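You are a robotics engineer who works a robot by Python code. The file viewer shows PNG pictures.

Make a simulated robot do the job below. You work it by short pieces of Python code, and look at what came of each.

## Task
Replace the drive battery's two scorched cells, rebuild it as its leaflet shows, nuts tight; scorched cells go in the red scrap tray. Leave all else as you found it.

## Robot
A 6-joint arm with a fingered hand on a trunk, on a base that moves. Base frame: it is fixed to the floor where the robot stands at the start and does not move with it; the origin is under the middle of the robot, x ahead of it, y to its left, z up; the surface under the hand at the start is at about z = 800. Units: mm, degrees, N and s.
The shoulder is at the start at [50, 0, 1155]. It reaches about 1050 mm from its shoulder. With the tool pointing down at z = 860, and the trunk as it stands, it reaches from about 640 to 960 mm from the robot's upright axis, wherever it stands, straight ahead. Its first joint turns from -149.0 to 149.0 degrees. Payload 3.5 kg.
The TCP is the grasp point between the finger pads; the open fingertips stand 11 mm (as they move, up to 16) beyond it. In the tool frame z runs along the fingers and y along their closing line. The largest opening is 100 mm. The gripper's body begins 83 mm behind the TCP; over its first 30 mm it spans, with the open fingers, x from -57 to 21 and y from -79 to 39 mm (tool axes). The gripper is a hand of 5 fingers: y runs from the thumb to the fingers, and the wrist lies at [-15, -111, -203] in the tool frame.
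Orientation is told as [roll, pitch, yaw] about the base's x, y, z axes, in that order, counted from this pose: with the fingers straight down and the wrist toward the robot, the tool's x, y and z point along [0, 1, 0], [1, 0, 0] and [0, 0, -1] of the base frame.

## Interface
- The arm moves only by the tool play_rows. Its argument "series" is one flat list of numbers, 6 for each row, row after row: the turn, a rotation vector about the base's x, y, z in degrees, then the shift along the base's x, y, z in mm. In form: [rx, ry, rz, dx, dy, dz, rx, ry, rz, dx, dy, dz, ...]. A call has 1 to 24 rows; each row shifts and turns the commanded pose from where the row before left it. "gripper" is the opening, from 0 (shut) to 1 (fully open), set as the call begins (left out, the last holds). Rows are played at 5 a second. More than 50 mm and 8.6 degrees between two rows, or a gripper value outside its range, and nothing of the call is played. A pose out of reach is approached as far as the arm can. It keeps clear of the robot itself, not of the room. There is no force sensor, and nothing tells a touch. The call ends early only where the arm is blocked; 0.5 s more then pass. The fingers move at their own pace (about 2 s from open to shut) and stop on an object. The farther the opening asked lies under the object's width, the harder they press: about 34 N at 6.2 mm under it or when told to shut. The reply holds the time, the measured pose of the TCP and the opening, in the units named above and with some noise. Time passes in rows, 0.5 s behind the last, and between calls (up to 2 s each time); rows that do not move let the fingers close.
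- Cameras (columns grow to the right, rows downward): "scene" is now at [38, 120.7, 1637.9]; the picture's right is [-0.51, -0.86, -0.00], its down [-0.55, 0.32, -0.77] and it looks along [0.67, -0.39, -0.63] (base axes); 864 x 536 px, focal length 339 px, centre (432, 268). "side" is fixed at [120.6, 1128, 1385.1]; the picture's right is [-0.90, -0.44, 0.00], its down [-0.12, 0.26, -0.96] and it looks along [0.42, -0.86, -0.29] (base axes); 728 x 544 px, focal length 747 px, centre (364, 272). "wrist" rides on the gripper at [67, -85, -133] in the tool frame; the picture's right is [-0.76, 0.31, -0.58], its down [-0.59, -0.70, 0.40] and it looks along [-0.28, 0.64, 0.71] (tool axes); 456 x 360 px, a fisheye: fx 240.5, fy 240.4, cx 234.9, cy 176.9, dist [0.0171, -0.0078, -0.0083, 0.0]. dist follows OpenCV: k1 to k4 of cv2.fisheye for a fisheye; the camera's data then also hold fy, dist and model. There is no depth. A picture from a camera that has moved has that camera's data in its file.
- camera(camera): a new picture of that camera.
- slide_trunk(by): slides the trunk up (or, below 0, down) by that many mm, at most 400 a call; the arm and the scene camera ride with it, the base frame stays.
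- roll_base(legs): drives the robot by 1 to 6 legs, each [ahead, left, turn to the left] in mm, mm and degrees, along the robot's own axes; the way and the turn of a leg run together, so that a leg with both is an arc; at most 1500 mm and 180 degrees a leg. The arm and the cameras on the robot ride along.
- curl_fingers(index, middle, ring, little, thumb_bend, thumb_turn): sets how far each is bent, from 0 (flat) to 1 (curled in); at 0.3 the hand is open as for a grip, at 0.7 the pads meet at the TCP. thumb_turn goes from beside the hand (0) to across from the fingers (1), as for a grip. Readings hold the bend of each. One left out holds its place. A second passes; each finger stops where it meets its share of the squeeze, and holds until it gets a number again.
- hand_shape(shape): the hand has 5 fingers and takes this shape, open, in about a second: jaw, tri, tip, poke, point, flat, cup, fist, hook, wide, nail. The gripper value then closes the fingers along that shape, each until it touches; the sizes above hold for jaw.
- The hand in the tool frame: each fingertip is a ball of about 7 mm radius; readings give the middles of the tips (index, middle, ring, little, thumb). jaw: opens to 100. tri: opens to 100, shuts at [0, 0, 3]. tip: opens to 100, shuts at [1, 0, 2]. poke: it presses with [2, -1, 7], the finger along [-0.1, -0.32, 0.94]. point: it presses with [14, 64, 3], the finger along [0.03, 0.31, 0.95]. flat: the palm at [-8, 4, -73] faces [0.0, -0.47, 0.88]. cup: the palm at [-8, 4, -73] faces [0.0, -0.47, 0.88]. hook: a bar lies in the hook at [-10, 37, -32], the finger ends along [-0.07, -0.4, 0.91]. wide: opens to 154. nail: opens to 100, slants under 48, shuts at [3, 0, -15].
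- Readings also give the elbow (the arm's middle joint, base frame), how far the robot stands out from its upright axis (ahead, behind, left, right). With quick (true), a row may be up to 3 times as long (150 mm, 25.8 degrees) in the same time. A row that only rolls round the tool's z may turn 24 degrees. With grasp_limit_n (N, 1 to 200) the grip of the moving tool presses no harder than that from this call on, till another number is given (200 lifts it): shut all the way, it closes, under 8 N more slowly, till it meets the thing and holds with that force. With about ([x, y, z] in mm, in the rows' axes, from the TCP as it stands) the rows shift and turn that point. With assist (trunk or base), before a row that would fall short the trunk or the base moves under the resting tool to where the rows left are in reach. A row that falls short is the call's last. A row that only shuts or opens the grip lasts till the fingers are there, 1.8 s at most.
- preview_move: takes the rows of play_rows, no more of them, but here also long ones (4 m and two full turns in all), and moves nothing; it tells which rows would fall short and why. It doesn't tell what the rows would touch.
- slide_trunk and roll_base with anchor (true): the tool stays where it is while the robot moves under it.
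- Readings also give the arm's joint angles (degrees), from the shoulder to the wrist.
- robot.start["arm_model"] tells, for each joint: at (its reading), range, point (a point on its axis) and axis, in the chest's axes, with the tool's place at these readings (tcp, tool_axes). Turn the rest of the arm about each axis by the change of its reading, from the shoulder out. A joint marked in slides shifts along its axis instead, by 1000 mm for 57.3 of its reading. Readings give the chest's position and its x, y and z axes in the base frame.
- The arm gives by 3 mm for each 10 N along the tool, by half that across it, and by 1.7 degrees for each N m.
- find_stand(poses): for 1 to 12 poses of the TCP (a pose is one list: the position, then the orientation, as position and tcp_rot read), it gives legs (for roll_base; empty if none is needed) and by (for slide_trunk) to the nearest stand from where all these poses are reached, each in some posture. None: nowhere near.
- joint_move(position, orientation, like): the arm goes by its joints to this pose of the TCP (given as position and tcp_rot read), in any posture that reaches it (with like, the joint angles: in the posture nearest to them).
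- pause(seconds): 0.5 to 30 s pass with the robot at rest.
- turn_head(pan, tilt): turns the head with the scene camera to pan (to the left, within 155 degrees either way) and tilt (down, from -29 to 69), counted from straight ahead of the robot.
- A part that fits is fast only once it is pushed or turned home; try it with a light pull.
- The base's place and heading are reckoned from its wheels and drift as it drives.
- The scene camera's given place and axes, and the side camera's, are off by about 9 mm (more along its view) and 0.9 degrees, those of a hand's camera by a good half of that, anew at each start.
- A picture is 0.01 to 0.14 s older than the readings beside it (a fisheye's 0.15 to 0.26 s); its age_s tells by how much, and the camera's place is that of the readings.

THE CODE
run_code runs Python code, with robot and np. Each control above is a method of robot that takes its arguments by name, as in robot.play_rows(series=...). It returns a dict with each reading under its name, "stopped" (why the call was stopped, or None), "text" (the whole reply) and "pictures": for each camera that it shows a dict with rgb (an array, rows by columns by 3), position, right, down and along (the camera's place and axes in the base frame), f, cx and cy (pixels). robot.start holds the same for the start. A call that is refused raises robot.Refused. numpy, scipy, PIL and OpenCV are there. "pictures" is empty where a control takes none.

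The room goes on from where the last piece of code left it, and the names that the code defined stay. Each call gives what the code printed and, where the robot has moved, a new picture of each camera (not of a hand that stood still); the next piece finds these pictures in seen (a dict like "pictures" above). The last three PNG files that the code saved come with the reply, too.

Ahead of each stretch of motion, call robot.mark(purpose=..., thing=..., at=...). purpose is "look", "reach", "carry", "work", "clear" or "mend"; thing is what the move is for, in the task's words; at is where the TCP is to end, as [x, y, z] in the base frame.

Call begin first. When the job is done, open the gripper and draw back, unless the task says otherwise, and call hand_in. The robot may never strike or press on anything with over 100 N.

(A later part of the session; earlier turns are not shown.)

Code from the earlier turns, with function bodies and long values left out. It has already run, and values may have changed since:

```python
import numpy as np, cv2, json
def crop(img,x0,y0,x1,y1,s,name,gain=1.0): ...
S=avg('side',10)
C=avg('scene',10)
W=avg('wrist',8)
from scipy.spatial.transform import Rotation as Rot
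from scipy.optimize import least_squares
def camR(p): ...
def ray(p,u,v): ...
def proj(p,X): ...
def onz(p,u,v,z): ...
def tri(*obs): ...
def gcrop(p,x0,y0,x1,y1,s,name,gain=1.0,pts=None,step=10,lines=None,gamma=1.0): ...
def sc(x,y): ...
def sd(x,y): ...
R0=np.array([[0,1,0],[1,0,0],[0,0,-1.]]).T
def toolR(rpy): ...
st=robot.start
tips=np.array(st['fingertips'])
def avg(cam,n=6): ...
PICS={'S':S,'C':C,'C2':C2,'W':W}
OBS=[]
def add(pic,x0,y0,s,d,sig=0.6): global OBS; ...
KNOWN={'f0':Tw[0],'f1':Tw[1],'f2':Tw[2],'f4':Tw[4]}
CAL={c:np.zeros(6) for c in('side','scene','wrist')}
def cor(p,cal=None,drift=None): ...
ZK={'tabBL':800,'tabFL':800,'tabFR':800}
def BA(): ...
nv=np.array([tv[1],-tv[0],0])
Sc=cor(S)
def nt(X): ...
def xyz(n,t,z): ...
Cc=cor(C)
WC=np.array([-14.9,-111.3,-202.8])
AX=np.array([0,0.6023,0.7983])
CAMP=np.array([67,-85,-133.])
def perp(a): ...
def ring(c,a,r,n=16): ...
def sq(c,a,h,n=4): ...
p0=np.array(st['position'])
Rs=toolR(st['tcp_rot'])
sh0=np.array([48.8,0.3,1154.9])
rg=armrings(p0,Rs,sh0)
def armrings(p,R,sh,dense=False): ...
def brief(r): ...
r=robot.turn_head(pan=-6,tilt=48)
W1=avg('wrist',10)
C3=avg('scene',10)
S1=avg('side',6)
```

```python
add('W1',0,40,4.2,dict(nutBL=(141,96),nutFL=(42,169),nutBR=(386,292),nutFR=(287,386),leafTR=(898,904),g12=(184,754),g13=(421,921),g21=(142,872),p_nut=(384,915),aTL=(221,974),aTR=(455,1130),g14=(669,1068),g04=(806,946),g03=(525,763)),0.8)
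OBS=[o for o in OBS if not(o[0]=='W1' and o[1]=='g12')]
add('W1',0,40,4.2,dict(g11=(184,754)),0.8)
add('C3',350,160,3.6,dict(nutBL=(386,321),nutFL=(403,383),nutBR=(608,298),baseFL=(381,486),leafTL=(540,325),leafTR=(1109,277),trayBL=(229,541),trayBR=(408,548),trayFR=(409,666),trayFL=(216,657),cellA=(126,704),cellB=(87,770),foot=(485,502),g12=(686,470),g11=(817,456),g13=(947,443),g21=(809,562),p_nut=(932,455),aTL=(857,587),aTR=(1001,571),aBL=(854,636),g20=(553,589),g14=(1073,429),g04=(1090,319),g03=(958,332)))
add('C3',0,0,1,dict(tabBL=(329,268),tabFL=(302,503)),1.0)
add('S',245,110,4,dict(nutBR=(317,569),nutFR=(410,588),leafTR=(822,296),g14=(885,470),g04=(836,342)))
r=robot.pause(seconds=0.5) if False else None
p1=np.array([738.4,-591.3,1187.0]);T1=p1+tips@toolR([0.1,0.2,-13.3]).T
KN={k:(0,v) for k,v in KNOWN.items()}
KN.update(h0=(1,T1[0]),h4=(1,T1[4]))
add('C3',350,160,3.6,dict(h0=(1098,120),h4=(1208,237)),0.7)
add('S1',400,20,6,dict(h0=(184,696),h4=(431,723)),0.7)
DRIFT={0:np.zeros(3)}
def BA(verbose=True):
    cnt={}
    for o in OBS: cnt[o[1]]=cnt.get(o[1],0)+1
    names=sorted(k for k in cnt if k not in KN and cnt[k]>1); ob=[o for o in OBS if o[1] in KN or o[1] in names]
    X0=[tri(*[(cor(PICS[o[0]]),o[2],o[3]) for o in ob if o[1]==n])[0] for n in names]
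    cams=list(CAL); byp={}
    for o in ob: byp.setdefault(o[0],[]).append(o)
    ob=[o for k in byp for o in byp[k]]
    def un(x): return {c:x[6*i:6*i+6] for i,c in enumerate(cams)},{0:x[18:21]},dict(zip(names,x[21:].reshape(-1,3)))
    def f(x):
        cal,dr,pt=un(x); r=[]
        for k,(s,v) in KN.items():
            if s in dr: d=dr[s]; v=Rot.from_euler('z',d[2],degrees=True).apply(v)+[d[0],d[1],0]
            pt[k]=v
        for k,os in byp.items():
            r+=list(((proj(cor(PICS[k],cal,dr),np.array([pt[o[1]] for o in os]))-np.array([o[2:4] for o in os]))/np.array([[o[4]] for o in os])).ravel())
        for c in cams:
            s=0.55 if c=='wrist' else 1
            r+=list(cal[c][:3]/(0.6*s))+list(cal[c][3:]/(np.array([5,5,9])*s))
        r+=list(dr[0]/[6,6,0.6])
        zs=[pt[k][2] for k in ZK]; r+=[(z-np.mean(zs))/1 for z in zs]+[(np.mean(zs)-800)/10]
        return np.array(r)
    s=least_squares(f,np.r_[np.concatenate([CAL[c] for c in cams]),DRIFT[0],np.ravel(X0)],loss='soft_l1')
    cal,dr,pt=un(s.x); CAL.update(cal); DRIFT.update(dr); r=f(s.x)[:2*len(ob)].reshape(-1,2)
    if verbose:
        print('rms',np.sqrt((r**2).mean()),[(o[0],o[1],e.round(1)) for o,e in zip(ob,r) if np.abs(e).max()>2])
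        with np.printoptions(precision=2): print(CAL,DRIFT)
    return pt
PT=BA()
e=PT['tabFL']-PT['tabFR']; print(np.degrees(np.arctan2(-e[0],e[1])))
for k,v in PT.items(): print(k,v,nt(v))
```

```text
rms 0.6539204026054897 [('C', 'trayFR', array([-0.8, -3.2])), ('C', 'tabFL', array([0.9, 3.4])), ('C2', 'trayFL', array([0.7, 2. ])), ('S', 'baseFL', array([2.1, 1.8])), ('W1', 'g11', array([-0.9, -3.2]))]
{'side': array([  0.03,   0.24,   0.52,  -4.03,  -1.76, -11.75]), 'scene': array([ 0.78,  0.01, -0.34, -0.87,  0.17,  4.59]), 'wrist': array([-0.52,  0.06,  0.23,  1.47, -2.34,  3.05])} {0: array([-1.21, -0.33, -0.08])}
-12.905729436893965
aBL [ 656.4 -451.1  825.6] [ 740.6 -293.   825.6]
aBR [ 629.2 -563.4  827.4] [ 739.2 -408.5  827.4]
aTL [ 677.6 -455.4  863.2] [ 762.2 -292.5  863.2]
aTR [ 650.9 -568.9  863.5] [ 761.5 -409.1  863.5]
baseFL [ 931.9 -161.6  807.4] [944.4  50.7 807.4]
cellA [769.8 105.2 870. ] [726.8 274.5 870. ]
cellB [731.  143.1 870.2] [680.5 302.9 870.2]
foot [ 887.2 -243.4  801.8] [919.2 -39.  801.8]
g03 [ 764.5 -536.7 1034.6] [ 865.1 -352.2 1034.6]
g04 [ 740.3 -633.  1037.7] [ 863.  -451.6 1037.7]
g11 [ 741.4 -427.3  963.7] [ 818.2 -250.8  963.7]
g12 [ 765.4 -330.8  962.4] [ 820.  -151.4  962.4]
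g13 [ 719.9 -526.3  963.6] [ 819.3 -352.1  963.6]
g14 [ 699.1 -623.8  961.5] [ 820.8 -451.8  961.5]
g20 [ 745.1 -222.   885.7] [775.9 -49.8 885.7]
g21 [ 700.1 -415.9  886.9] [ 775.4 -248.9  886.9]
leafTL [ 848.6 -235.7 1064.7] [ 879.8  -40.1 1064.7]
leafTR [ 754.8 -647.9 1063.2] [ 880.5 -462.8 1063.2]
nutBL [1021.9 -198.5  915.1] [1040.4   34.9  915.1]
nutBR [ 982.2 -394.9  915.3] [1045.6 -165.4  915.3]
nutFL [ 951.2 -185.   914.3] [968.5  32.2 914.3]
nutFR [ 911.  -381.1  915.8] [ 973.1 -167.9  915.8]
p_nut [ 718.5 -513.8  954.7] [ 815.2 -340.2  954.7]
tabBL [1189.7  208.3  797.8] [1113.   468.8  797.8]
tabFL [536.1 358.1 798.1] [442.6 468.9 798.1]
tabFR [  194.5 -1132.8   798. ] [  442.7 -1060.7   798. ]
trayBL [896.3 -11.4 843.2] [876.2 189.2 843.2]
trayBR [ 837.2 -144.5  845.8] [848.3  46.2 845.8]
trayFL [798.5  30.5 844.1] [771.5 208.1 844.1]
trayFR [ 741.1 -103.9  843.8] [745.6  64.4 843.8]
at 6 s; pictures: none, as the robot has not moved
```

```python
BAT=dict(o=np.array([966.6,-289.9]),h=-11.45)
def Rz(a): return Rot.from_euler('z',a,degrees=True).as_matrix()
def B(a,b,z): return np.r_[BAT['o'],0]+Rz(BAT['h'])@[a,b,z]
def toB(X): return Rz(-BAT['h'])@(np.asarray(X)-np.r_[BAT['o'],0])
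def ori(psi,tau=0,lean=0):
    # psi: yaw from the battery's axes; tau>0 brings the wrist over the TCP; lean>0 leans the wrist to the tool's +x side
    return Rz(BAT['h']+psi)@Rot.from_euler('x',-lean,degrees=True).as_matrix()@Rot.from_euler('y',tau,degrees=True).as_matrix()@R0
print(ori(0,10)@WC, ori(0,0,10)@WC)
CH=dict(p=np.array([262.7,-22.7,1214.8]),h=-13.3)
def shoulder(): return CH['p']+Rz(CH['h'])@[49.4,0.5,0.3]
AM=robot.start['arm_model']
def fk(q):
    p=np.array(AM['tcp'],float);R=np.array(AM['tool_axes'],float).T
    for i in range(6,-1,-1):
        if i==2: continue
        d=q[i]-AM['at'][i]; a=np.array(AM['axis'][i]); c=np.array(AM['point'][i])
        if AM['slides'][i]: p=p+a*d*1000/57.3
        else: Q=Rot.from_rotvec(a/np.linalg.norm(a)*np.radians(d)).as_matrix(); p=Q@(p-c)+c; R=Q@R
    return CH['p']+Rz(CH['h'])@p,Rz(CH['h'])@R
def ik(p,R,q0=None):
    w=Rz(-CH['h'])@(p+R@WC-shoulder()); L=np.linalg.norm(w)
    q=np.array([-np.degrees(np.arctan2(w[1],w[0])),90+np.degrees(np.arcsin(w[2]/L)),0,10.08+(L-656)*0.0573,0,-70,0.])
    a=Rz(-CH['h'])@R@AX; d=w/L; q[5]=-np.degrees(np.arccos(a@d))
    u=np.cross([0,0,1],d);u/=np.linalg.norm(u); v=np.cross(u,d)
    q[4]=np.degrees(np.arctan2(a@u,a@v))
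    Rf=fk(q)[1]; rv=Rot.from_matrix(R@Rf.T).as_rotvec(degrees=True); q[6]=rv@(R@AX)
    return q,np.linalg.norm(rv)-abs(q[6])
print(ik(p1,toolR([0.1,0.2,-13.3])))
LA=PT['leafTL'];LB=PT['leafTR']; Lu=(LB-LA)/np.linalg.norm(LB-LA); Lw=np.linalg.norm(LB-LA)
Lv=-nv*0.5-np.array([0,0,0.866]); Lv-=Lu*(Lu@Lv); Lv/=np.linalg.norm(Lv); Ln=np.cross(Lu,Lv)
HANDP=np.array([[x,y,z] for x in(-52,-18,18) for y,z in[(-79,-110),(-62,-85),(-20,-118),(20,-95),(40,-80)]]+[[0,-55,-50],[0,-45,-20],[-58,30,-40],[24,40,-50]],float)
WALL=1112
def clear(p,R,det=False):
    P=np.vstack(armrings(p,R,shoulder(),True)+[p+HANDP@R.T]); D=P-LA; u=D@Lu;v=D@Lv;w=D@Ln
    d=np.sqrt(np.maximum(np.maximum(-u,u-Lw),0)**2+np.maximum(np.maximum(-v,v-305),0)**2+np.maximum(np.abs(w)-3,0)**2)
    q,_=ik(p,R)
    return dict(leaf=round(d.min()),wall=round(WALL-(P@nv).max()),table=round(P[:,2].min()-798),ext=round(q[3],1),q4=round(q[4]),q5=round(q[5]),q6=round(q[6]))
NUT={'BL':(36,100),'FL':(-36,100),'BR':(36,-100),'FR':(-36,-100)}
for k,(a,b) in NUT.items():
    print(k)
    for psi in range(-140,141,20): print('  ',psi,clear(B(a,b,906),ori(psi)))
```

```text
[-75.9   0.2 219. ] [-105.    42.2  202.3]
(array([ 46.7, 105.5,   0. ,  10.1,  26.4, -79.5, -45.4]), np.float64(-0.0010306973744249603))
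BL
   -140 {'leaf': 103, 'wall': -55, 'table': 128, 'ext': np.float64(19.2), 'q4': -22, 'q5': -112, 'q6': 141}
   -120 {'leaf': 118, 'wall': -46, 'table': 128, 'ext': np.float64(17.4), 'q4': -30, 'q5': -104, 'q6': 124}
   -100 {'leaf': 126, 'wall': -25, 'table': 128, 'ext': np.float64(15.3), 'q4': -35, 'q5': -94, 'q6': 109}
   -80 {'leaf': 125, 'wall': 6, 'table': 128, 'ext': np.float64(13.1), 'q4': -37, 'q5': -81, 'q6': 93}
   -60 {'leaf': 113, 'wall': 30, 'table': 128, 'ext': np.float64(11.0), 'q4': -36, 'q5': -68, 'q6': 76}
   -40 {'leaf': 93, 'wall': 25, 'table': 128, 'ext': np.float64(9.4), 'q4': -30, 'q5': -56, 'q6': 55}
   -20 {'leaf': 70, 'wall': 26, 'table': 128, 'ext': np.float64(8.5), 'q4': -17, 'q5': -46, 'q6': 28}
   0 {'leaf': 40, 'wall': 30, 'table': 128, 'ext': np.float64(8.5), 'q4': 3, 'q5': -43, 'q6': -5}
   20 {'leaf': 21, 'wall': 15, 'table': 128, 'ext': np.float64(9.3), 'q4': 21, 'q5': -48, 'q6': -36}
   40 {'leaf': 19, 'wall': 7, 'table': 128, 'ext': np.float64(10.9), 'q4': 32, 'q5': -59, 'q6': -61}
   60 {'leaf': 22, 'wall': 6, 'table': 128, 'ext': np.float64(13.0), 'q4': 37, 'q5': -71, 'q6': -79}
   80 {'leaf': 27, 'wall': 10, 'table': 128, 'ext': np.float64(15.2), 'q4': 37, 'q5': -84, 'q6': -95}
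   100 {'leaf': 31, 'wall': 0, 'table': 128, 'ext': np.float64(17.3), 'q4': 35, 'q5': -95, 'q6': -110}
   120 {'leaf': 35, 'wall': -33, 'table': 128, 'ext': np.float64(19.1), 'q4': 30, 'q5': -105, 'q6': -126}
   140 {'leaf': 37, 'wall': -57, 'table': 128, 'ext': np.float64(20.3), 'q4': 22, 'q5': -113, 'q6': -143}
FL
   -140 {'leaf': 97, 'wall': 16, 'table': 128, 'ext': np.float64(15.1), 'q4': -22, 'q5': -112, 'q6': 142}
   -120 {'leaf': 84, 'wall': 26, 'table': 128, 'ext': np.float64(13.4), 'q4': -30, 'q5': -104, 'q6': 125}
   -100 {'leaf': 75, 'wall': 47, 'table': 128, 'ext': np.float64(11.3), 'q4': -35, 'q5': -93, 'q6': 110}
   -80 {'leaf': 78, 'wall': 78, 'table': 128, 'ext': np.float64(9.1), 'q4': -38, 'q5': -81, 'q6': 94}
   -60 {'leaf': 78, 'wall': 102, 'table': 128, 'ext': np.float64(7.0), 'q4': -37, 'q5': -68, 'q6': 77}
   -40 {'leaf': 69, 'wall': 97, 'table': 128, 'ext': np.float64(5.4), 'q4': -31, 'q5': -55, 'q6': 56}
   -20 {'leaf': 50, 'wall': 98, 'table': 128, 'ext': np.float64(4.5), 'q4': -17, 'q5': -45, 'q6': 29}
   0 {'leaf': 22, 'wall': 102, 'table': 128, 'ext': np.float64(4.4), 'q4': 3, 'q5': -42, 'q6': -6}
   20 {'leaf': 3, 'wall': 87, 'table': 128, 'ext': np.float64(5.3), 'q4': 22, 'q5': -48, 'q6': -38}
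   40 {'leaf': 1, 'wall': 79, 'table': 128, 'ext': np.float64(6.9), 'q4': 33, 'q5': -59, 'q6': -62}
   60 {'leaf': 11, 'wall': 78, 'table': 128, 'ext': np.float64(9.0), 'q4': 37, 'q5': -71, 'q6': -81}
   80 {'leaf': 0, 'wall': 82, 'table': 128, 'ext': np.float64(11.2), 'q4': 37, 'q5': -84, 'q6': -97}
   100 {'leaf': 23, 'wall': 71, 'table': 128, 'ext': np.float64(13.2), 'q4': 35, 'q5': -95, 'q6': -112}
   120 {'leaf': 27, 'wall': 38, 'table': 128, 'ext': np.float64(15.0), 'q4': 29, 'q5': -105, 'q6': -127}
   140 {'leaf': 30, 'wall': 14, 'table': 128, 'ext': np.float64(16.3), 'q4': 21, 'q5': -113, 'q6': -143}
BR
   -140 {'leaf': 35, 'wall': -61, 'table': 128, 'ext': np.float64(19.7), 'q4': -29, 'q5': -106, 'q6': 128}
   -120 {'leaf': 32, 'wall': -51, 'table': 128, 'ext': np.float64(17.7), 'q4': -34, 'q5': -96, 'q6': 112}
   -100 {'leaf': 28, 'wall': -30, 'table': 128, 'ext': np.float64(15.5), 'q4': -37, 'q5': -84, 'q6': 96}
   -80 {'leaf': 23, 'wall': 1, 'table': 128, 'ext': np.float64(13.3), 'q4': -37, 'q5': -72, 'q6': 80}
   -60 {'leaf': 20, 'wall': 25, 'table': 128, 'ext': np.float64(11.6), 'q4': -32, 'q5': -59, 'q6': 60}
   -40 {'leaf': 17, 'wall': 20, 'table': 128, 'ext': np.float64(10.5), 'q4': -20, 'q5': -48, 'q6': 35}
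   -20 {'leaf': 14, 'wall': 21, 'table': 128, 'ext': np.float64(10.3), 'q4': -2, 'q5': -44, 'q6': 3}
   0 {'leaf': 14, 'wall': 25, 'table': 128, 'ext': np.float64(10.9), 'q4': 17, 'q5': -47, 'q6': -29}
   20 {'leaf': 16, 'wall': 10, 'table': 128, 'ext': np.float64(12.3), 'q4': 30, 'q5': -56, 'q6': -55}
   40 {'leaf': 20, 'wall': 2, 'table': 128, 'ext': np.float64(14.3), 'q4': 36, 'q5': -68, 'q6': -75}
   60 {'leaf': 22, 'wall': 1, 'table': 128, 'ext': np.float64(16.4), 'q4': 37, 'q5': -81, 'q6': -91}
   80 {'leaf': 27, 'wall': 5, 'table': 128, 'ext': np.float64(18.6), 'q4': 36, 'q5': -93, 'q6': -106}
   100 {'leaf': 31, 'wall': -10, 'table': 128, 'ext': np.float64(20.5), 'q4': 31, 'q5': -103, 'q6': -122}
   120 {'leaf': 35, 'wall': -43, 'table': 128, 'ext': np.float64(21.9), 'q4': 24, 'q5': -112, 'q6': -138}
   140 {'leaf': 37, 'wall': -68, 'table': 128, 'ext': np.float64(22.8), 'q4': 14, 'q5': -117, 'q6': -156}
FR
   -140 {'leaf': 28, 'wall': 11, 'table': 128, 'ext': np.float64(15.7), 'q4': -29, 'q5': -105, 'q6': 127}
   -120 {'leaf': 24, 'wall': 21, 'table': 128, 'ext': np.float64(13.6), 'q4': -35, 'q5': -95, 'q6': 112}
   -100 {'leaf': 20, 'wall': 42, 'table': 128, 'ext': np.float64(11.4), 'q4': -37, 'q5': -83, 'q6': 96}
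   -80 {'leaf': 14, 'wall': 73, 'table': 128, 'ext': np.float64(9.3), 'q4': -37, 'q5': -70, 'q6': 79}
   -60 {'leaf': 2, 'wall': 97, 'table': 128, 'ext': np.float64(7.6), 'q4': -32, 'q5': -57, 'q6': 59}
   -40 {'leaf': 0, 'wall': 92, 'table': 128, 'ext': np.float64(6.6), 'q4': -20, 'q5': -47, 'q6': 33}
   -20 {'leaf': 0, 'wall': 93, 'table': 128, 'ext': np.float64(6.4), 'q4': 0, 'q5': -43, 'q6': 0}
   0 {'leaf': 0, 'wall': 97, 'table': 128, 'ext': np.float64(7.1), 'q4': 19, 'q5': -47, 'q6': -32}
   20 {'leaf': 0, 'wall': 82, 'table': 128, 'ext': np.float64(8.6), 'q4': 31, 'q5': -57, 'q6': -58}
   40 {'leaf': 0, 'wall': 74, 'table': 128, 'ext': np.float64(10.6), 'q4': 37, 'q5': -69, 'q6': -77}
   60 {'leaf': 0, 'wall': 73, 'table': 128, 'ext': np.float64(12.8), 'q4': 37, 'q5': -82, 'q6': -94}
   80 {'leaf': 1, 'wall': 77, 'table': 128, 'ext': np.float64(14.9), 'q4': 35, 'q5': -93, 'q6': -109}
   100 {'leaf': 23, 'wall': 61, 'table': 128, 'ext': np.float64(16.8), 'q4': 30, 'q5': -104, 'q6': -124}
   120 {'leaf': 27, 'wall': 28, 'table': 128, 'ext': np.float64(18.1), 'q4': 23, 'q5': -112, 'q6': -140}
   140 {'leaf': 30, 'wall': 3, 'table': 128, 'ext': np.float64(18.9), 'q4': 13, 'q5': -117, 'q6': -158}
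at 6 s; pictures: none, as the robot has not moved
```

```python
from scipy.spatial.transform import Slerp
CMD=dict(p=p1.copy(),R=toolR([0.1,0.15,-13.3])); LAST={}; LOG=[]
def meas(r): return np.array(r['position'],float),toolR(r['tcp_rot'])
def upd(r):
    LAST.clear(); LAST.update(r); CH['p']=np.array([262.7,-22.7,r['chest position'][2]])
def rep(r,tag=''):
    upd(r); p,R=meas(r); e=Rot.from_matrix(R@CMD['R'].T).as_rotvec(degrees=True)
    with np.printoptions(precision=1,suppress=True):
        print(tag,'t',r['time_s'],'B',toB(p),'err',Rz(-BAT['h'])@(p-CMD['p']),'rot',Rz(-BAT['h'])@e,'open',r['opening'],'chest',r['chest position'][2],'STOP:'+str(r['stopped']) if r['stopped'] else '')
def sample(wps,v=40,w=8.2,start=None):
    P=[start or (CMD['p'],CMD['R'])]+[(np.array(x[0],float),x[1]) for x in wps]; T=[0]
    for i,x in enumerate(wps):
        vv=x[2] if len(x)>2 else v
        d=np.linalg.norm(P[i+1][0]-P[i][0]); a=np.degrees(Rot.from_matrix(P[i+1][1]@P[i][1].T).magnitude())
        T.append(T[-1]+max(d/vv,a/w,1e-3))
    tot=T[-1]; n=int(np.ceil(tot+(1 if tot>1 else 0)-1e-6)); inc=np.ones(n)
    if n>2: inc[0]=inc[-1]=0.5
    s=np.minimum(np.cumsum(inc)/inc.sum()*tot,tot); sl=Slerp(T,Rot.from_matrix([x[1] for x in P])); PP=np.array([x[0] for x in P])
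    return [(np.array([np.interp(t,T,PP[:,k]) for k in range(3)]),sl(t).as_matrix()) for t in s]
def rows_of(poses):
    p,R=CMD['p'],CMD['R']; out=[]
    for q,Q in poses: out.append(np.r_[Rot.from_matrix(Q@R.T).as_rotvec(degrees=True),q-p]); p,R=q,Q
    return np.array(out)
def check(poses):
    c=[clear(*x) for x in poses]
    return dict(n=len(poses),leaf=min(x['leaf'] for x in c),wall=min(x['wall'] for x in c),table=min(x['table'] for x in c),ext=(float(min(x['ext'] for x in c)),float(max(x['ext'] for x in c))),q4=max(abs(x['q4']) for x in c),q5=(min(x['q5'] for x in c),max(x['q5'] for x in c)),q6=max(abs(x['q6']) for x in c))
def play(poses,tag='',minleaf=6,minwall=3,**kw):
    c=check(poses)
    assert c['leaf']>=minleaf and c['wall']>=minwall and c['ext'][0]>0.1 and c['ext'][1]<18.9 and c['q5'][0]>-114.5 and c['q6']<170,c
    for i in range(0,len(poses),24):
        ch=poses[i:i+24]; r=robot.play_rows(series=[float(x) for x in rows_of(ch).ravel()],**kw); CMD['p'],CMD['R']=ch[-1]
        LOG.append((tag,CMD['p'].copy(),CMD['R'].copy(),r['position'],r['tcp_rot'],r['opening']))
        if r['stopped']: rep(r,tag); print(r['text']); raise RuntimeError('stopped')
    rep(r,tag); return r
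def go(*wps,v=40,w=8.2,tag='',**kw): return play(sample(list(wps),v,w),tag,**kw)
def hold(n=1,tag='',**kw): return play([(CMD['p'],CMD['R'])]*n,tag,minleaf=0,minwall=-5,**kw)
def mark(purpose,thing,at): robot.mark(purpose=purpose,thing=thing,at=[float(x) for x in at])
mark('reach','back left nut',B(36,100,907))
wp=[(B(-40,-130,1130),ori(-15)),(B(-10,-50,1050),ori(-30))]
print(check(sample(wp)))
go(*wp)
r=robot.hand_shape(shape='tri'); print(r['fingertips'],r['bend'],r['opening'])
W2=avg('wrist',8);PICS['W2']=W2
gcrop(W2,0,0,456,360,3,'a.png',1.5,step=20)
```

```text
{'n': 11, 'leaf': 74, 'wall': 67, 'table': 272, 'ext': (6.5, 9.6), 'q4': 25, 'q5': (-78, -58), 'q6': 43}
 t 9.4 B [  -9.9  -51.1 1048.7] err [ 0.1 -1.1 -1.3] rot [0.  0.  0.1] open 99.7 chest 1213.9 
[[9.5, 56.4, 0.1], [-8.4, 56.3, 4.2], [-23.9, -14.7, -34.9], [-34.6, -13.2, -40.8], [-0.1, -57.7, 3.2]] [0.31, 0.3, 0.9, 0.91, 0.29, 0.98] 99.7
at 10 s; pictures: scene, wrist, side, a.png
```

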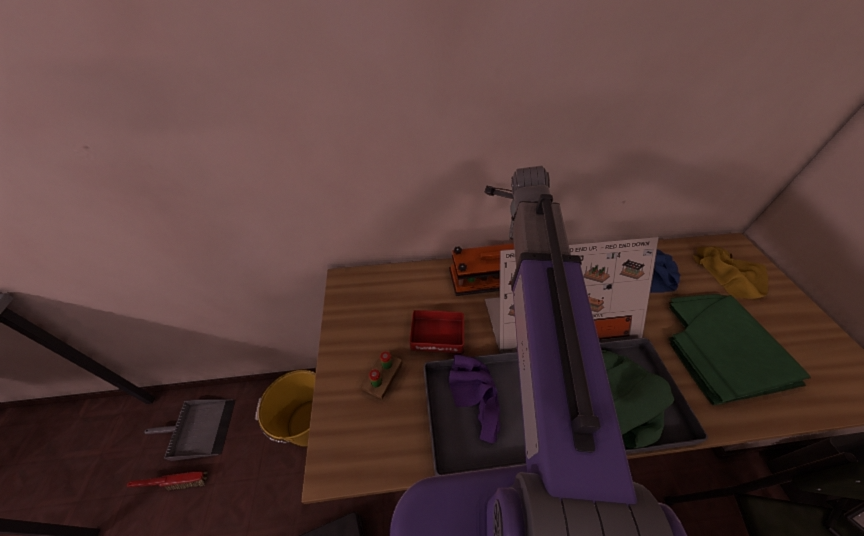

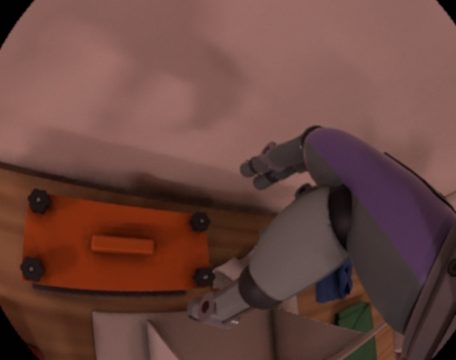

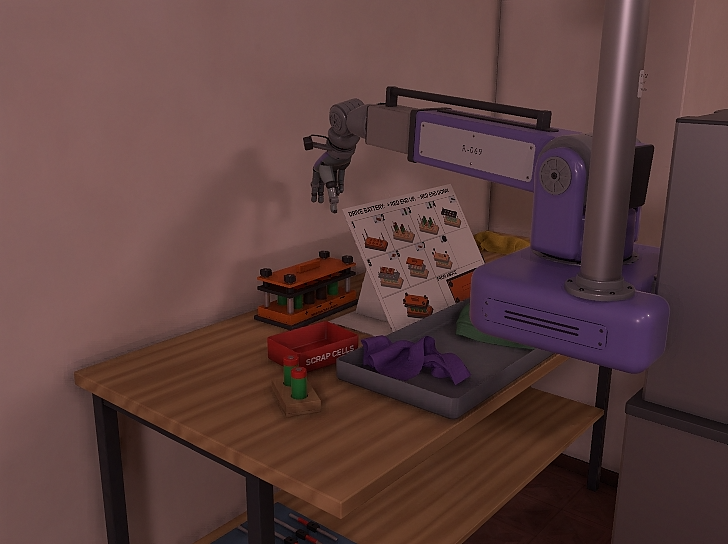

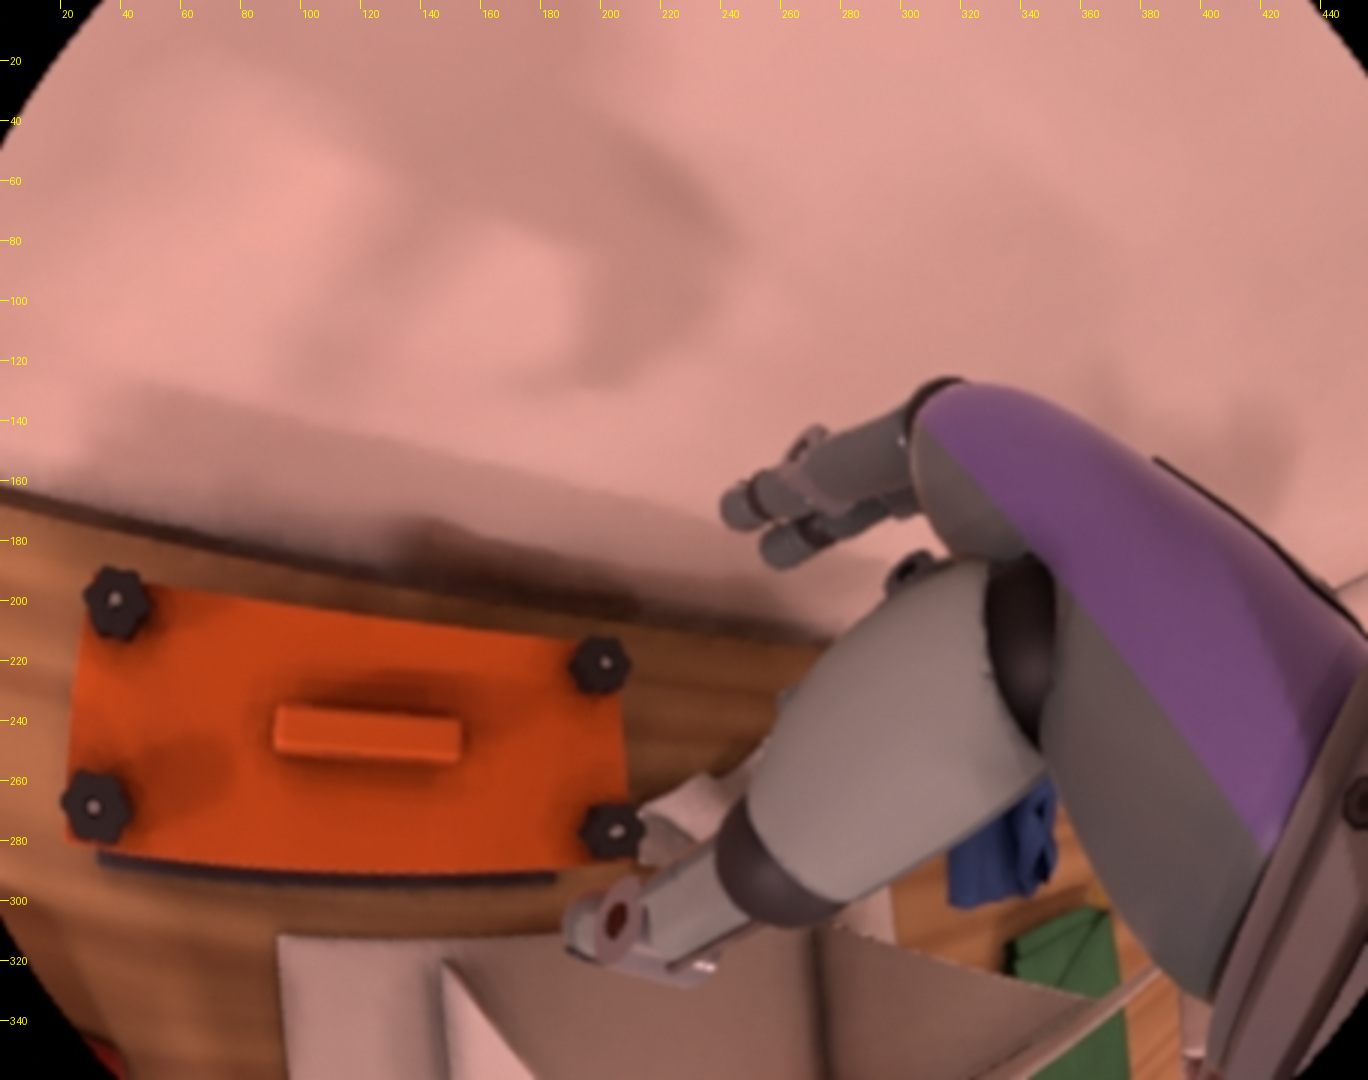

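```python
def dot(p,u,v,r=3):
    g=p['rgb'].mean(2)
    for it in range(3):
        x0,y0=int(round(u-0.5)),int(round(v-0.5)); w=g[y0-r:y0+r+1,x0-r:x0+r+1]; w=np.maximum(w-(w.min()+0.45*(w.max()-w.min())),0)
        yy,xx=np.mgrid[y0-r:y0+r+1,x0-r:x0+r+1]; u,v=(w*xx).sum()/w.sum()+0.5,(w*yy).sum()/w.sum()+0.5
    return float(u),float(v)
d={k:dot(W2,a/3,b/3) for k,(a,b) in dict(nutBL=(115,598),nutFL=(94,806),nutBR=(605,662),nutFR=(617,831)).items()}
print(d); add('W2',0,0,1,d,0.25); add('W2',0,0,3,dict(foot=(278,936)))
for k in d: print(k,proj(cor(W2),PT[k]))
mark('reach','back left nut',B(36,100,907))
wp=[(B(20,60,985),ori(-55)),(B(36,100,950),ori(-65))]
print(check(sample(wp)))
r=go(*wp,gripper=0.42); print(r['fingertips'],r['bend'])
W3=avg('wrist',8);PICS['W3']=W3
T3=meas(r)[0]+np.array(r['fingertips'])@meas(r)[1].T
gcrop(W3,60,80,400,360,4,'a.png',1.5,step=20,pts=proj(cor(W3),np.vstack([T3,[PT['nut'+k] for k in NUT]])))
```

```text
{'nutBL': (38.43734494286927, 199.6295051486174), 'nutFL': (31.27004344675279, 268.9996307247146), 'nutBR': (202.06307905526737, 220.8474007501074), 'nutFR': (205.66615692251227, 277.2308185469173)}
nutBL [ 38.5 197.1]
nutFL [ 31.9 265.2]
nutBR [200.5 218.6]
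nutFR [205.4 274.4]
{'n': 6, 'leaf': 61, 'wall': 32, 'table': 172, 'ext': (6.7, 11.2), 'q4': 36, 'q5': (-75, -59), 'q6': 78}
 t 12.0 B [ 37.1  99.6 949.6] err [ 1.1 -0.4 -0.4] rot [-0.4  0.  -0.2] open 43.8 chest 1213.9 
[[7.9, 28.3, 4.7], [-8.7, 28.0, 4.2], [-23.6, -17.2, -40.7], [-33.0, -15.7, -49.1], [0.0, -31.1, 2.7]] [0.52, 0.53, 0.93, 0.96, 0.52, 1.0]
at 12 s; pictures: scene, wrist, side, a.png
```

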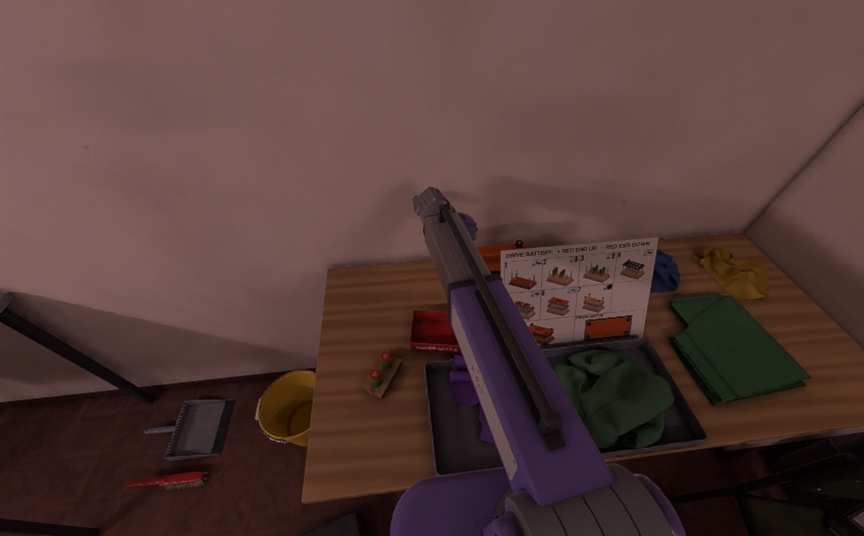

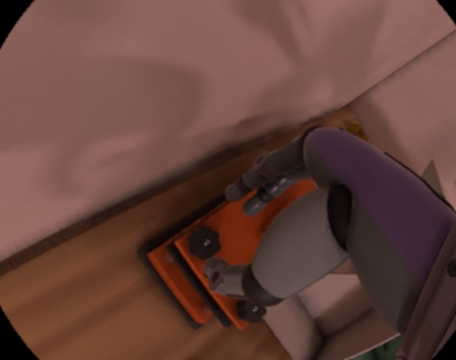

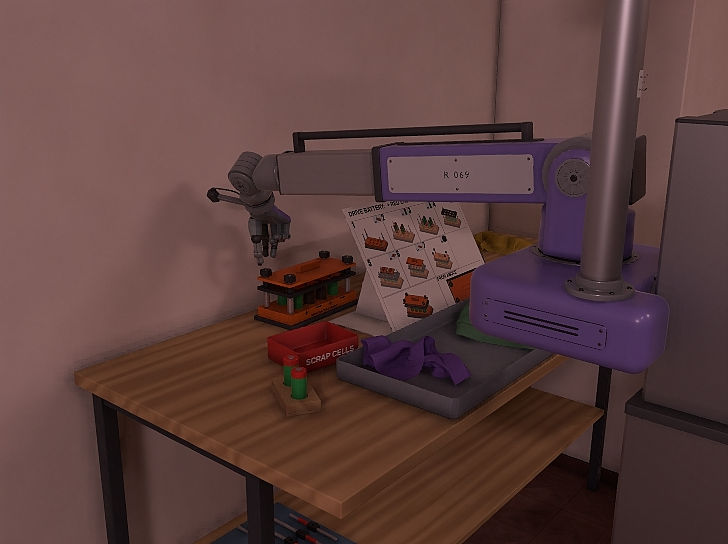

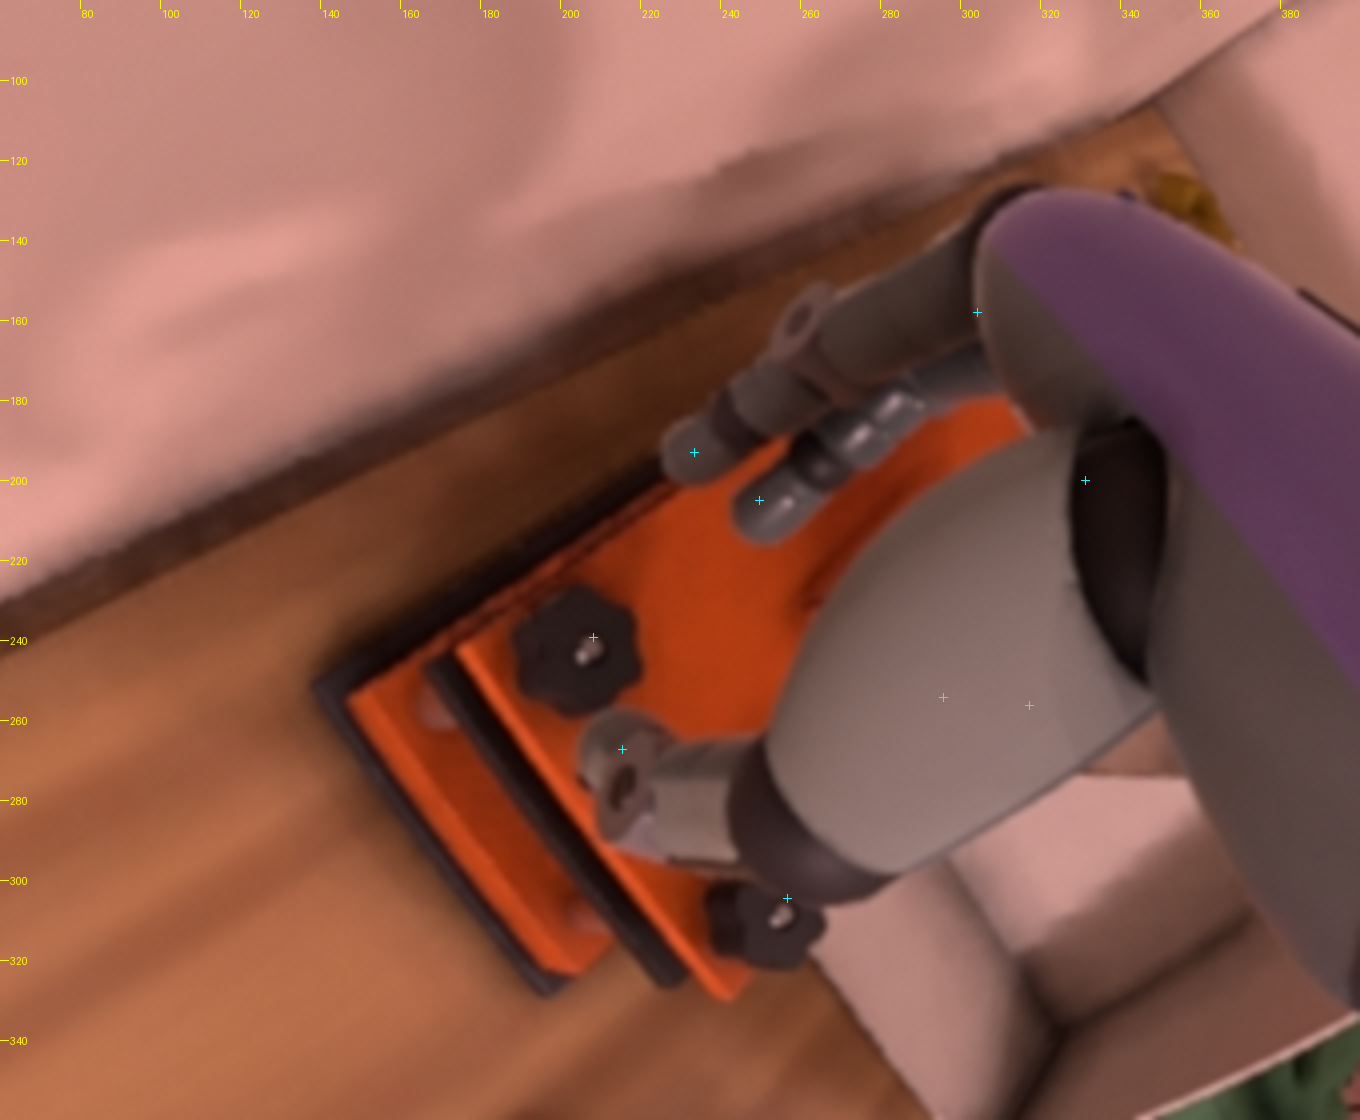

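```python
gcrop(W3,130,180,280,340,8,'a.png',2.0,step=10,gamma=0.8)
gcrop(W2,10,180,225,305,6.2,'b.png',1.8,step=10,gamma=0.8)
S3=avg('side',6);PICS['S3']=S3
gcrop(S3,195,145,365,335,6.5,'c.png',2.0,step=10,gamma=0.9,pts=proj(cor(S3),T3))
```

```text
at 12 s; pictures: a.png, b.png, c.png
```

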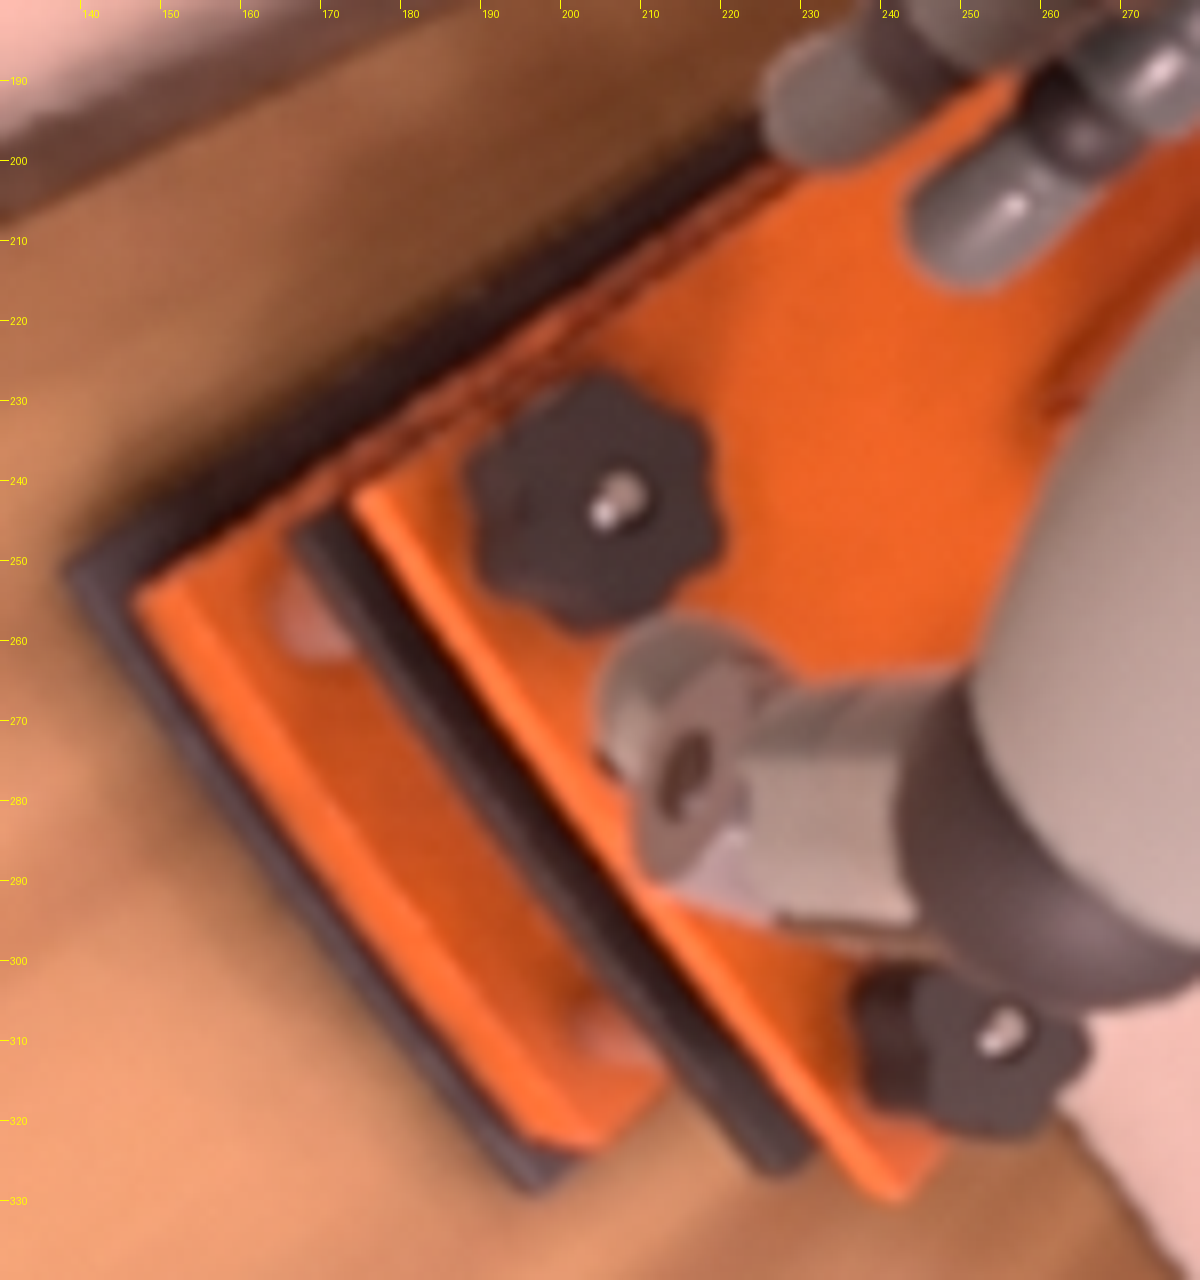

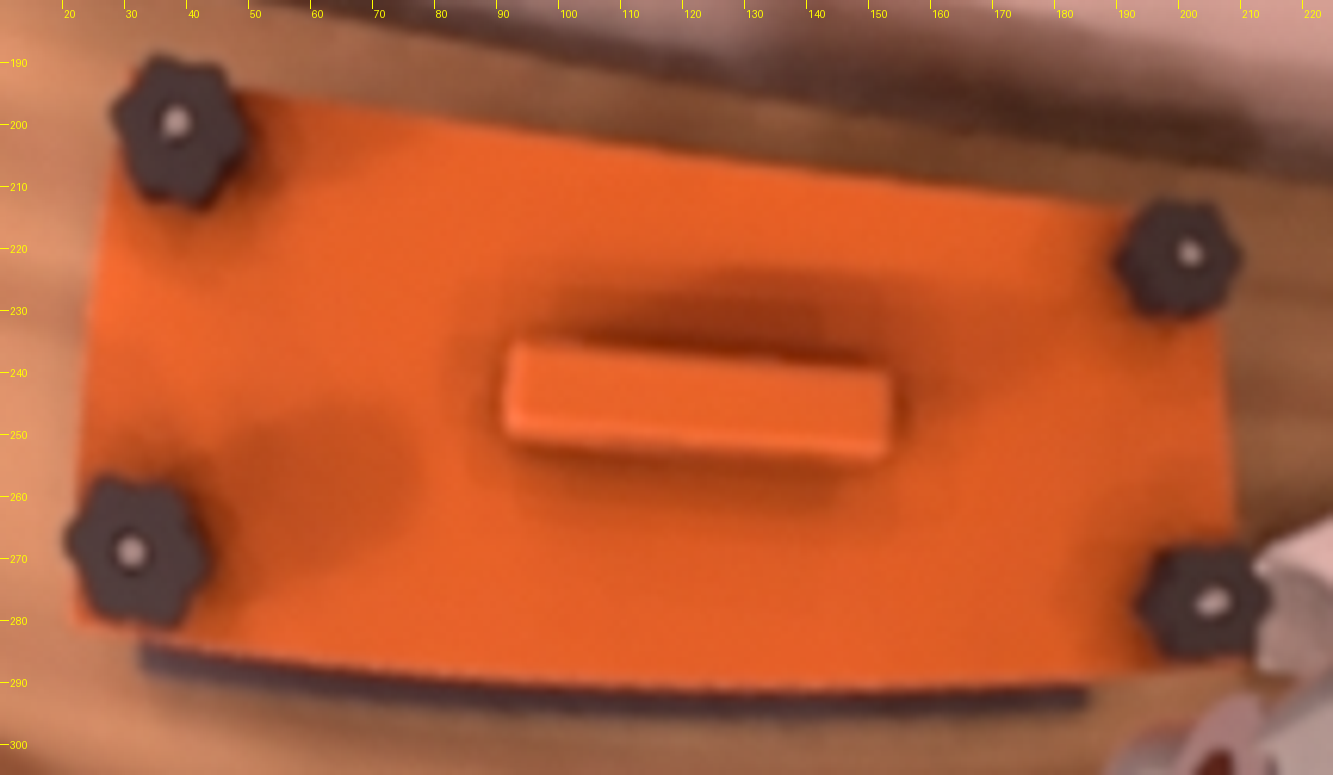

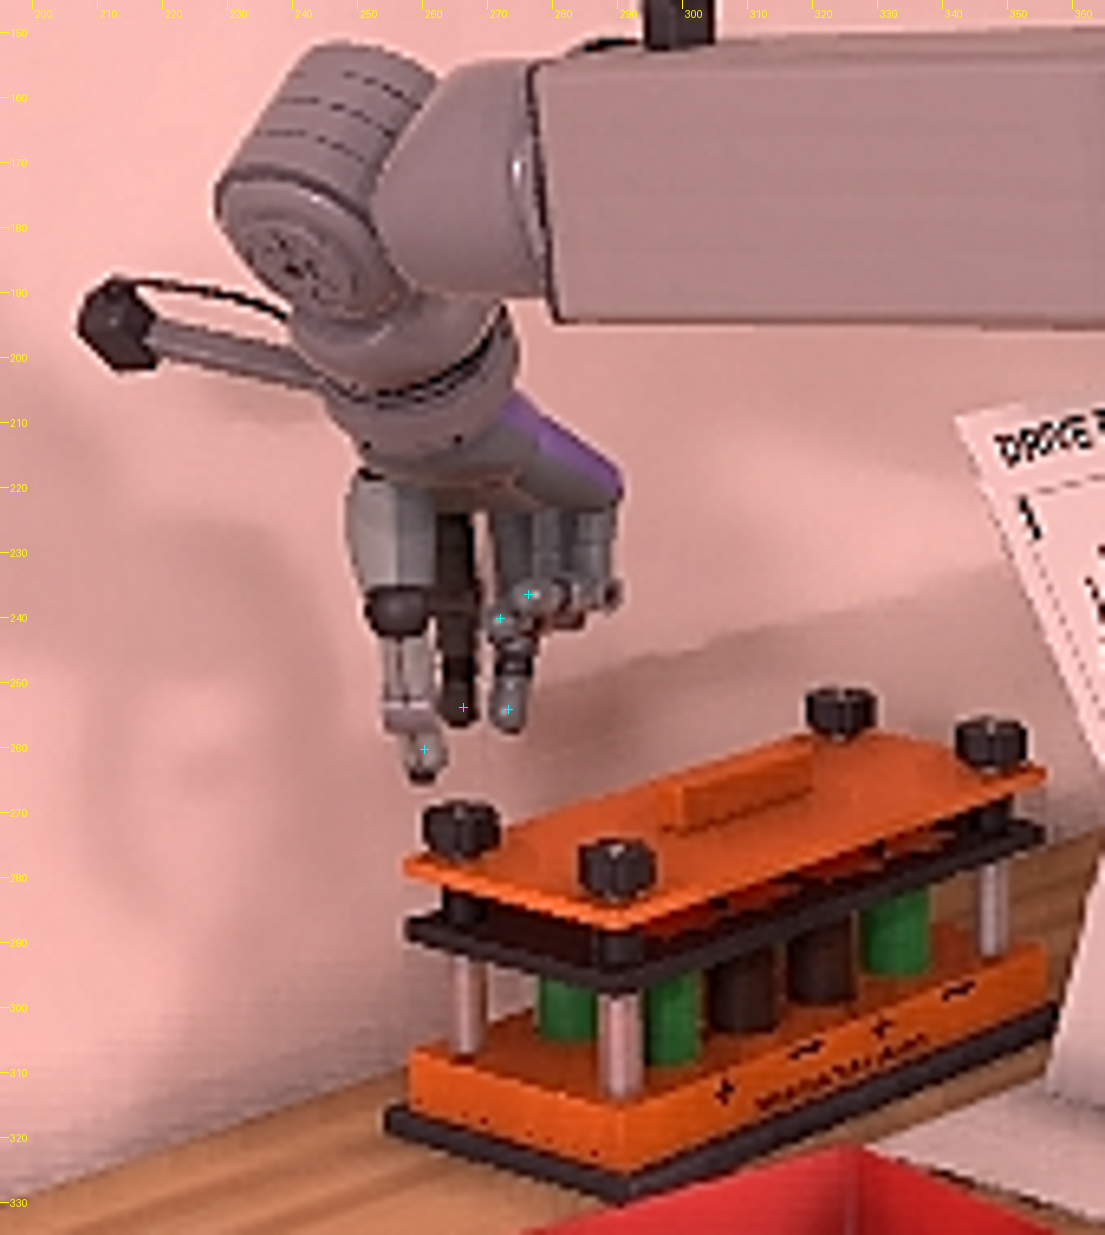

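```python
def toolpose(p):
    # tool pose behind a wrist picture, from its given camera pose
    R=camR(p).T@RCT; return np.array(p['position'])-R@PCT,R
_R=toolR(st['tcp_rot']); RCT=camR(robot.start['pictures']['wrist'])@_R; PCT=_R.T@(robot.start['pictures']['wrist']['position']-np.array(st['position']))
print(RCT.round(3),PCT)
L=[]
for i in range(5):
    c=robot.camera(camera='wrist'); L.append(np.r_[c['pictures']['wrist']['position'],c['pictures']['wrist']['along']*100])
print(np.array(L).round(2), c.keys(), c['text'][:400])
with np.printoptions(precision=3): print(meas(r)[1].T@(r['pictures']['wrist']['position']-meas(r)[0]), camR(r['pictures']['wrist'])@meas(r)[1])
```

```text
[[-0.8  0.3 -0.6]
 [-0.6 -0.7  0.4]
 [-0.3  0.6  0.7]] [  67.1  -84.8 -132.7]
[[1067.3 -100.3 1080.2  -12.9  -69.4  -70.8]
 [1067.3 -100.3 1080.2  -12.9  -69.4  -70.8]
 [1067.3 -100.3 1080.2  -12.9  -69.4  -70.8]
 [1067.3 -100.3 1080.2  -12.9  -69.4  -70.8]
 [1067.3 -100.3 1080.2  -12.9  -69.4  -70.8]] dict_keys(['stopped', 'text', 'taken', 'pictures']) taken
Traceback (most recent call last):
  File "code18", line 11, in <module>
    with np.printoptions(precision=3): print(meas(r)[1].T@(r['pictures']['wrist']['position']-meas(r)[0]), camR(r['pictures']['wrist'])@meas(r)[1])
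                                                           ~~~~~~~~~~~~~^^^^^^^^^
KeyError: 'wrist'
at 12 s; pictures: none, as the robot has not moved
```

```python
print(r['pictures'].keys())
with np.printoptions(precision=3):
    for w,(pp,rr) in ((W3,(r['position'],r['tcp_rot'])),(robot.start['pictures']['wrist'],(st['position'],st['tcp_rot'])),(W,([595.5,-445.7,1126.4],st['tcp_rot']))):
        Rr=toolR(rr); print(Rr.T@(w['position']-np.array(pp)),(camR(w)@Rr).ravel())
def addtips(pic,x0,y0,s,d,rd,sig=0.4):
    p=PICS[pic]
    if p['cam']=='wrist': pp,R=toolpose(p)
    else: pp,R=meas(rd)
    for i,uv in d.items():
        KN[pic+'f%d'%i]=(1,pp+R@np.array(rd['fingertips'][i])); add(pic,x0,y0,s,{pic+'f%d'%i:uv},sig)
add('W3',130,180,8,dict(nutBL=(622,495),nutFL=(1007,1028)),0.25)
addtips('W3',130,180,8,{0:(826,105),1:(968,228),4:(686,702)},r)
addtips('W2',0,0,3,{0:(743,508),1:(783,546)},dict(fingertips=[[9.5,56.4,0.1],[-8.4,56.3,4.2]]))
addtips('S3',195,145,6.5,{0:(459,707),1:(510,713),4:(424,755)},r,0.5)
add('W3',130,180,8,dict(lidFL=(899,1203),baseFL=(540,1192)),0.6)
add('W2',10,180,6.2,dict(lidFL=(72,624),baseFL=(136,668),hBL=(510,341),hFL=(503,436),hBR=(891,373),hFR=(888,460)),0.5)
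add('S3',195,145,6.5,dict(lidFL=(622,916),hFL=(682,793),hFR=(813,752)),0.6)
add('W1',0,40,4.2,dict(hBR=(257,250),hFR=(234,277),hBL=(171,177),hFL=(150,203)),1.0)
PT=BA()
for k in ['nutBL','nutFL','nutBR','nutFR','lidFL','baseFL','hBL','hFL','hBR','hFR','leafTL','leafTR','foot','tabBL']: print(k,PT[k],toB(PT[k]),nt(PT[k]))
for o in OBS:
    if o[0] in('W2','W3'): print(o[0],o[1],(proj(cor(PICS[o[0]]),PT.get(o[1],KN.get(o[1],(0,0))[1]))-o[2:4]))
```

```text
dict_keys([])
[  65.94   -85.347 -131.43 ] [-0.758  0.306 -0.576 -0.588 -0.704  0.398 -0.284  0.64   0.714]
[  67.084  -84.817 -132.683] [-0.755  0.309 -0.578 -0.591 -0.701  0.398 -0.283  0.642  0.712]
[  67.084  -84.817 -132.683] [-0.755  0.309 -0.578 -0.591 -0.701  0.398 -0.283  0.642  0.712]
rms 1.0691218845152 [('C', 'trayFR', array([-0.8, -3.7])), ('C', 'g21', array([-0.5, -2.1])), ('C', 'tabFL', array([0.9, 2.9])), ('S', 'nutFL', array([-0.1,  2.4])), ('S', 'baseFL', array([0.9, 4. ])), ('W1', 'nutFL', array([-1.2,  2. ])), ('W1', 'g11', array([-0.9, -2.8])), ('W2', 'nutBL', array([ 0.3, -3. ])), ('W2', 'nutFL', array([ 0.2, -4.1])), ('W2', 'W2f0', array([-3.3, -4.6])), ('W2', 'W2f1', array([-5.5,  0.6])), ('W2', 'baseFL', array([ 0.6, -2.8])), ('W3', 'W3f0', array([1.5, 6.7])), ('W3', 'W3f1', array([-2.5, -1.5])), ('W3', 'W3f4', array([-0.3,  5.4])), ('W3', 'baseFL', array([2.1, 0.4])), ('S3', 'S3f4', array([-0.4, -2.2])), ('S3', 'lidFL', array([-1.1,  4.6])), ('S3', 'hFL', array([2.1, 0.3]))]
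{'side': array([ -0.01,   0.24,   0.57,  -3.16,   0.08, -11.49]), 'scene': array([ 0.93,  0.04, -0.28, -1.04, -1.06,  3.49]), 'wrist': array([-0.53,  0.23,  0.25,  1.65, -2.49,  2.9 ])} {0: array([-1.86, -1.12, -0.03])}
nutBL [1020.8 -197.3  912.9] [ 34.7 101.5 912.9] [1039.1   35.8  912.9]
nutFL [ 948.6 -182.6  911.8] [-38.9 101.6 911.8] [965.4  34.  911.8]
nutBR [ 979.  -394.5  916.9] [  32.9 -100.   916.9] [1042.4 -165.7  916.9]
nutFR [ 907.9 -379.1  917. ] [-39.8 -99.  917. ] [ 969.7 -166.6  917. ]
lidFL [ 937.1 -164.7  894.1] [-53.8 116.8 894.1] [950.2  48.9 894.1]
baseFL [ 931.2 -158.9  804.7] [-60.7 121.4 804.7] [943.1  53.2 804.7]
hBL [ 976.3 -255.5  921.5] [  2.6  35.6 921.5] [1008.7  -30.9  921.5]
hFL [ 961.3 -252.1  916.6] [-12.7  35.9 916.6] [993.3 -31.  916.6]
hBR [ 963.4 -324.   919.6] [  3.6 -34.1 919.6] [1011.4 -100.6  919.6]
hFR [ 948.1 -321.   916. ] [-11.9 -34.2 916. ] [ 995.9 -101.   916. ]
leafTL [ 847.6 -234.6 1064.3] [-127.6   30.5 1064.3] [ 878.6  -39.3 1064.3]
leafTR [ 754.5 -647.1 1063.2] [-136.9 -392.2 1063.2] [ 880.  -462.1 1063.2]
foot [ 885.4 -242.3  801.8] [-89.   30.5 801.8] [917.2 -38.4 801.8]
tabBL [1186.   210.2  797.9] [115.8 533.7 797.9] [1109.1  470.   797.9]
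W2 nutBL [ 0.1 -0.8]
W2 nutFL [ 0. -1.]
W2 nutBR [-0.1 -0.1]
W2 nutFR [-0.  -0.1]
W2 foot [-0.2 -0.1]
W3 nutBL [0.1 0.2]
W3 nutFL [0.2 0.1]
W3 W3f0 [0.6 2.7]
W3 W3f1 [-1.  -0.6]
W3 W3f4 [-0.1  2.1]
W2 W2f0 [-1.3 -1.8]
W2 W2f1 [-2.2  0.3]
W3 lidFL [0.5 0.1]
W3 baseFL [1.3 0.2]
W2 lidFL [ 0.1 -0.2]
W2 baseFL [ 0.3 -1.4]
W2 hBL [ 0.1 -0.1]
W2 hFL [-0.  -0.2]
W2 hBR [ 0.1 -0.1]
W2 hFR [-0.  -0.2]
at 12 s; pictures: none, as the robot has not moved
```

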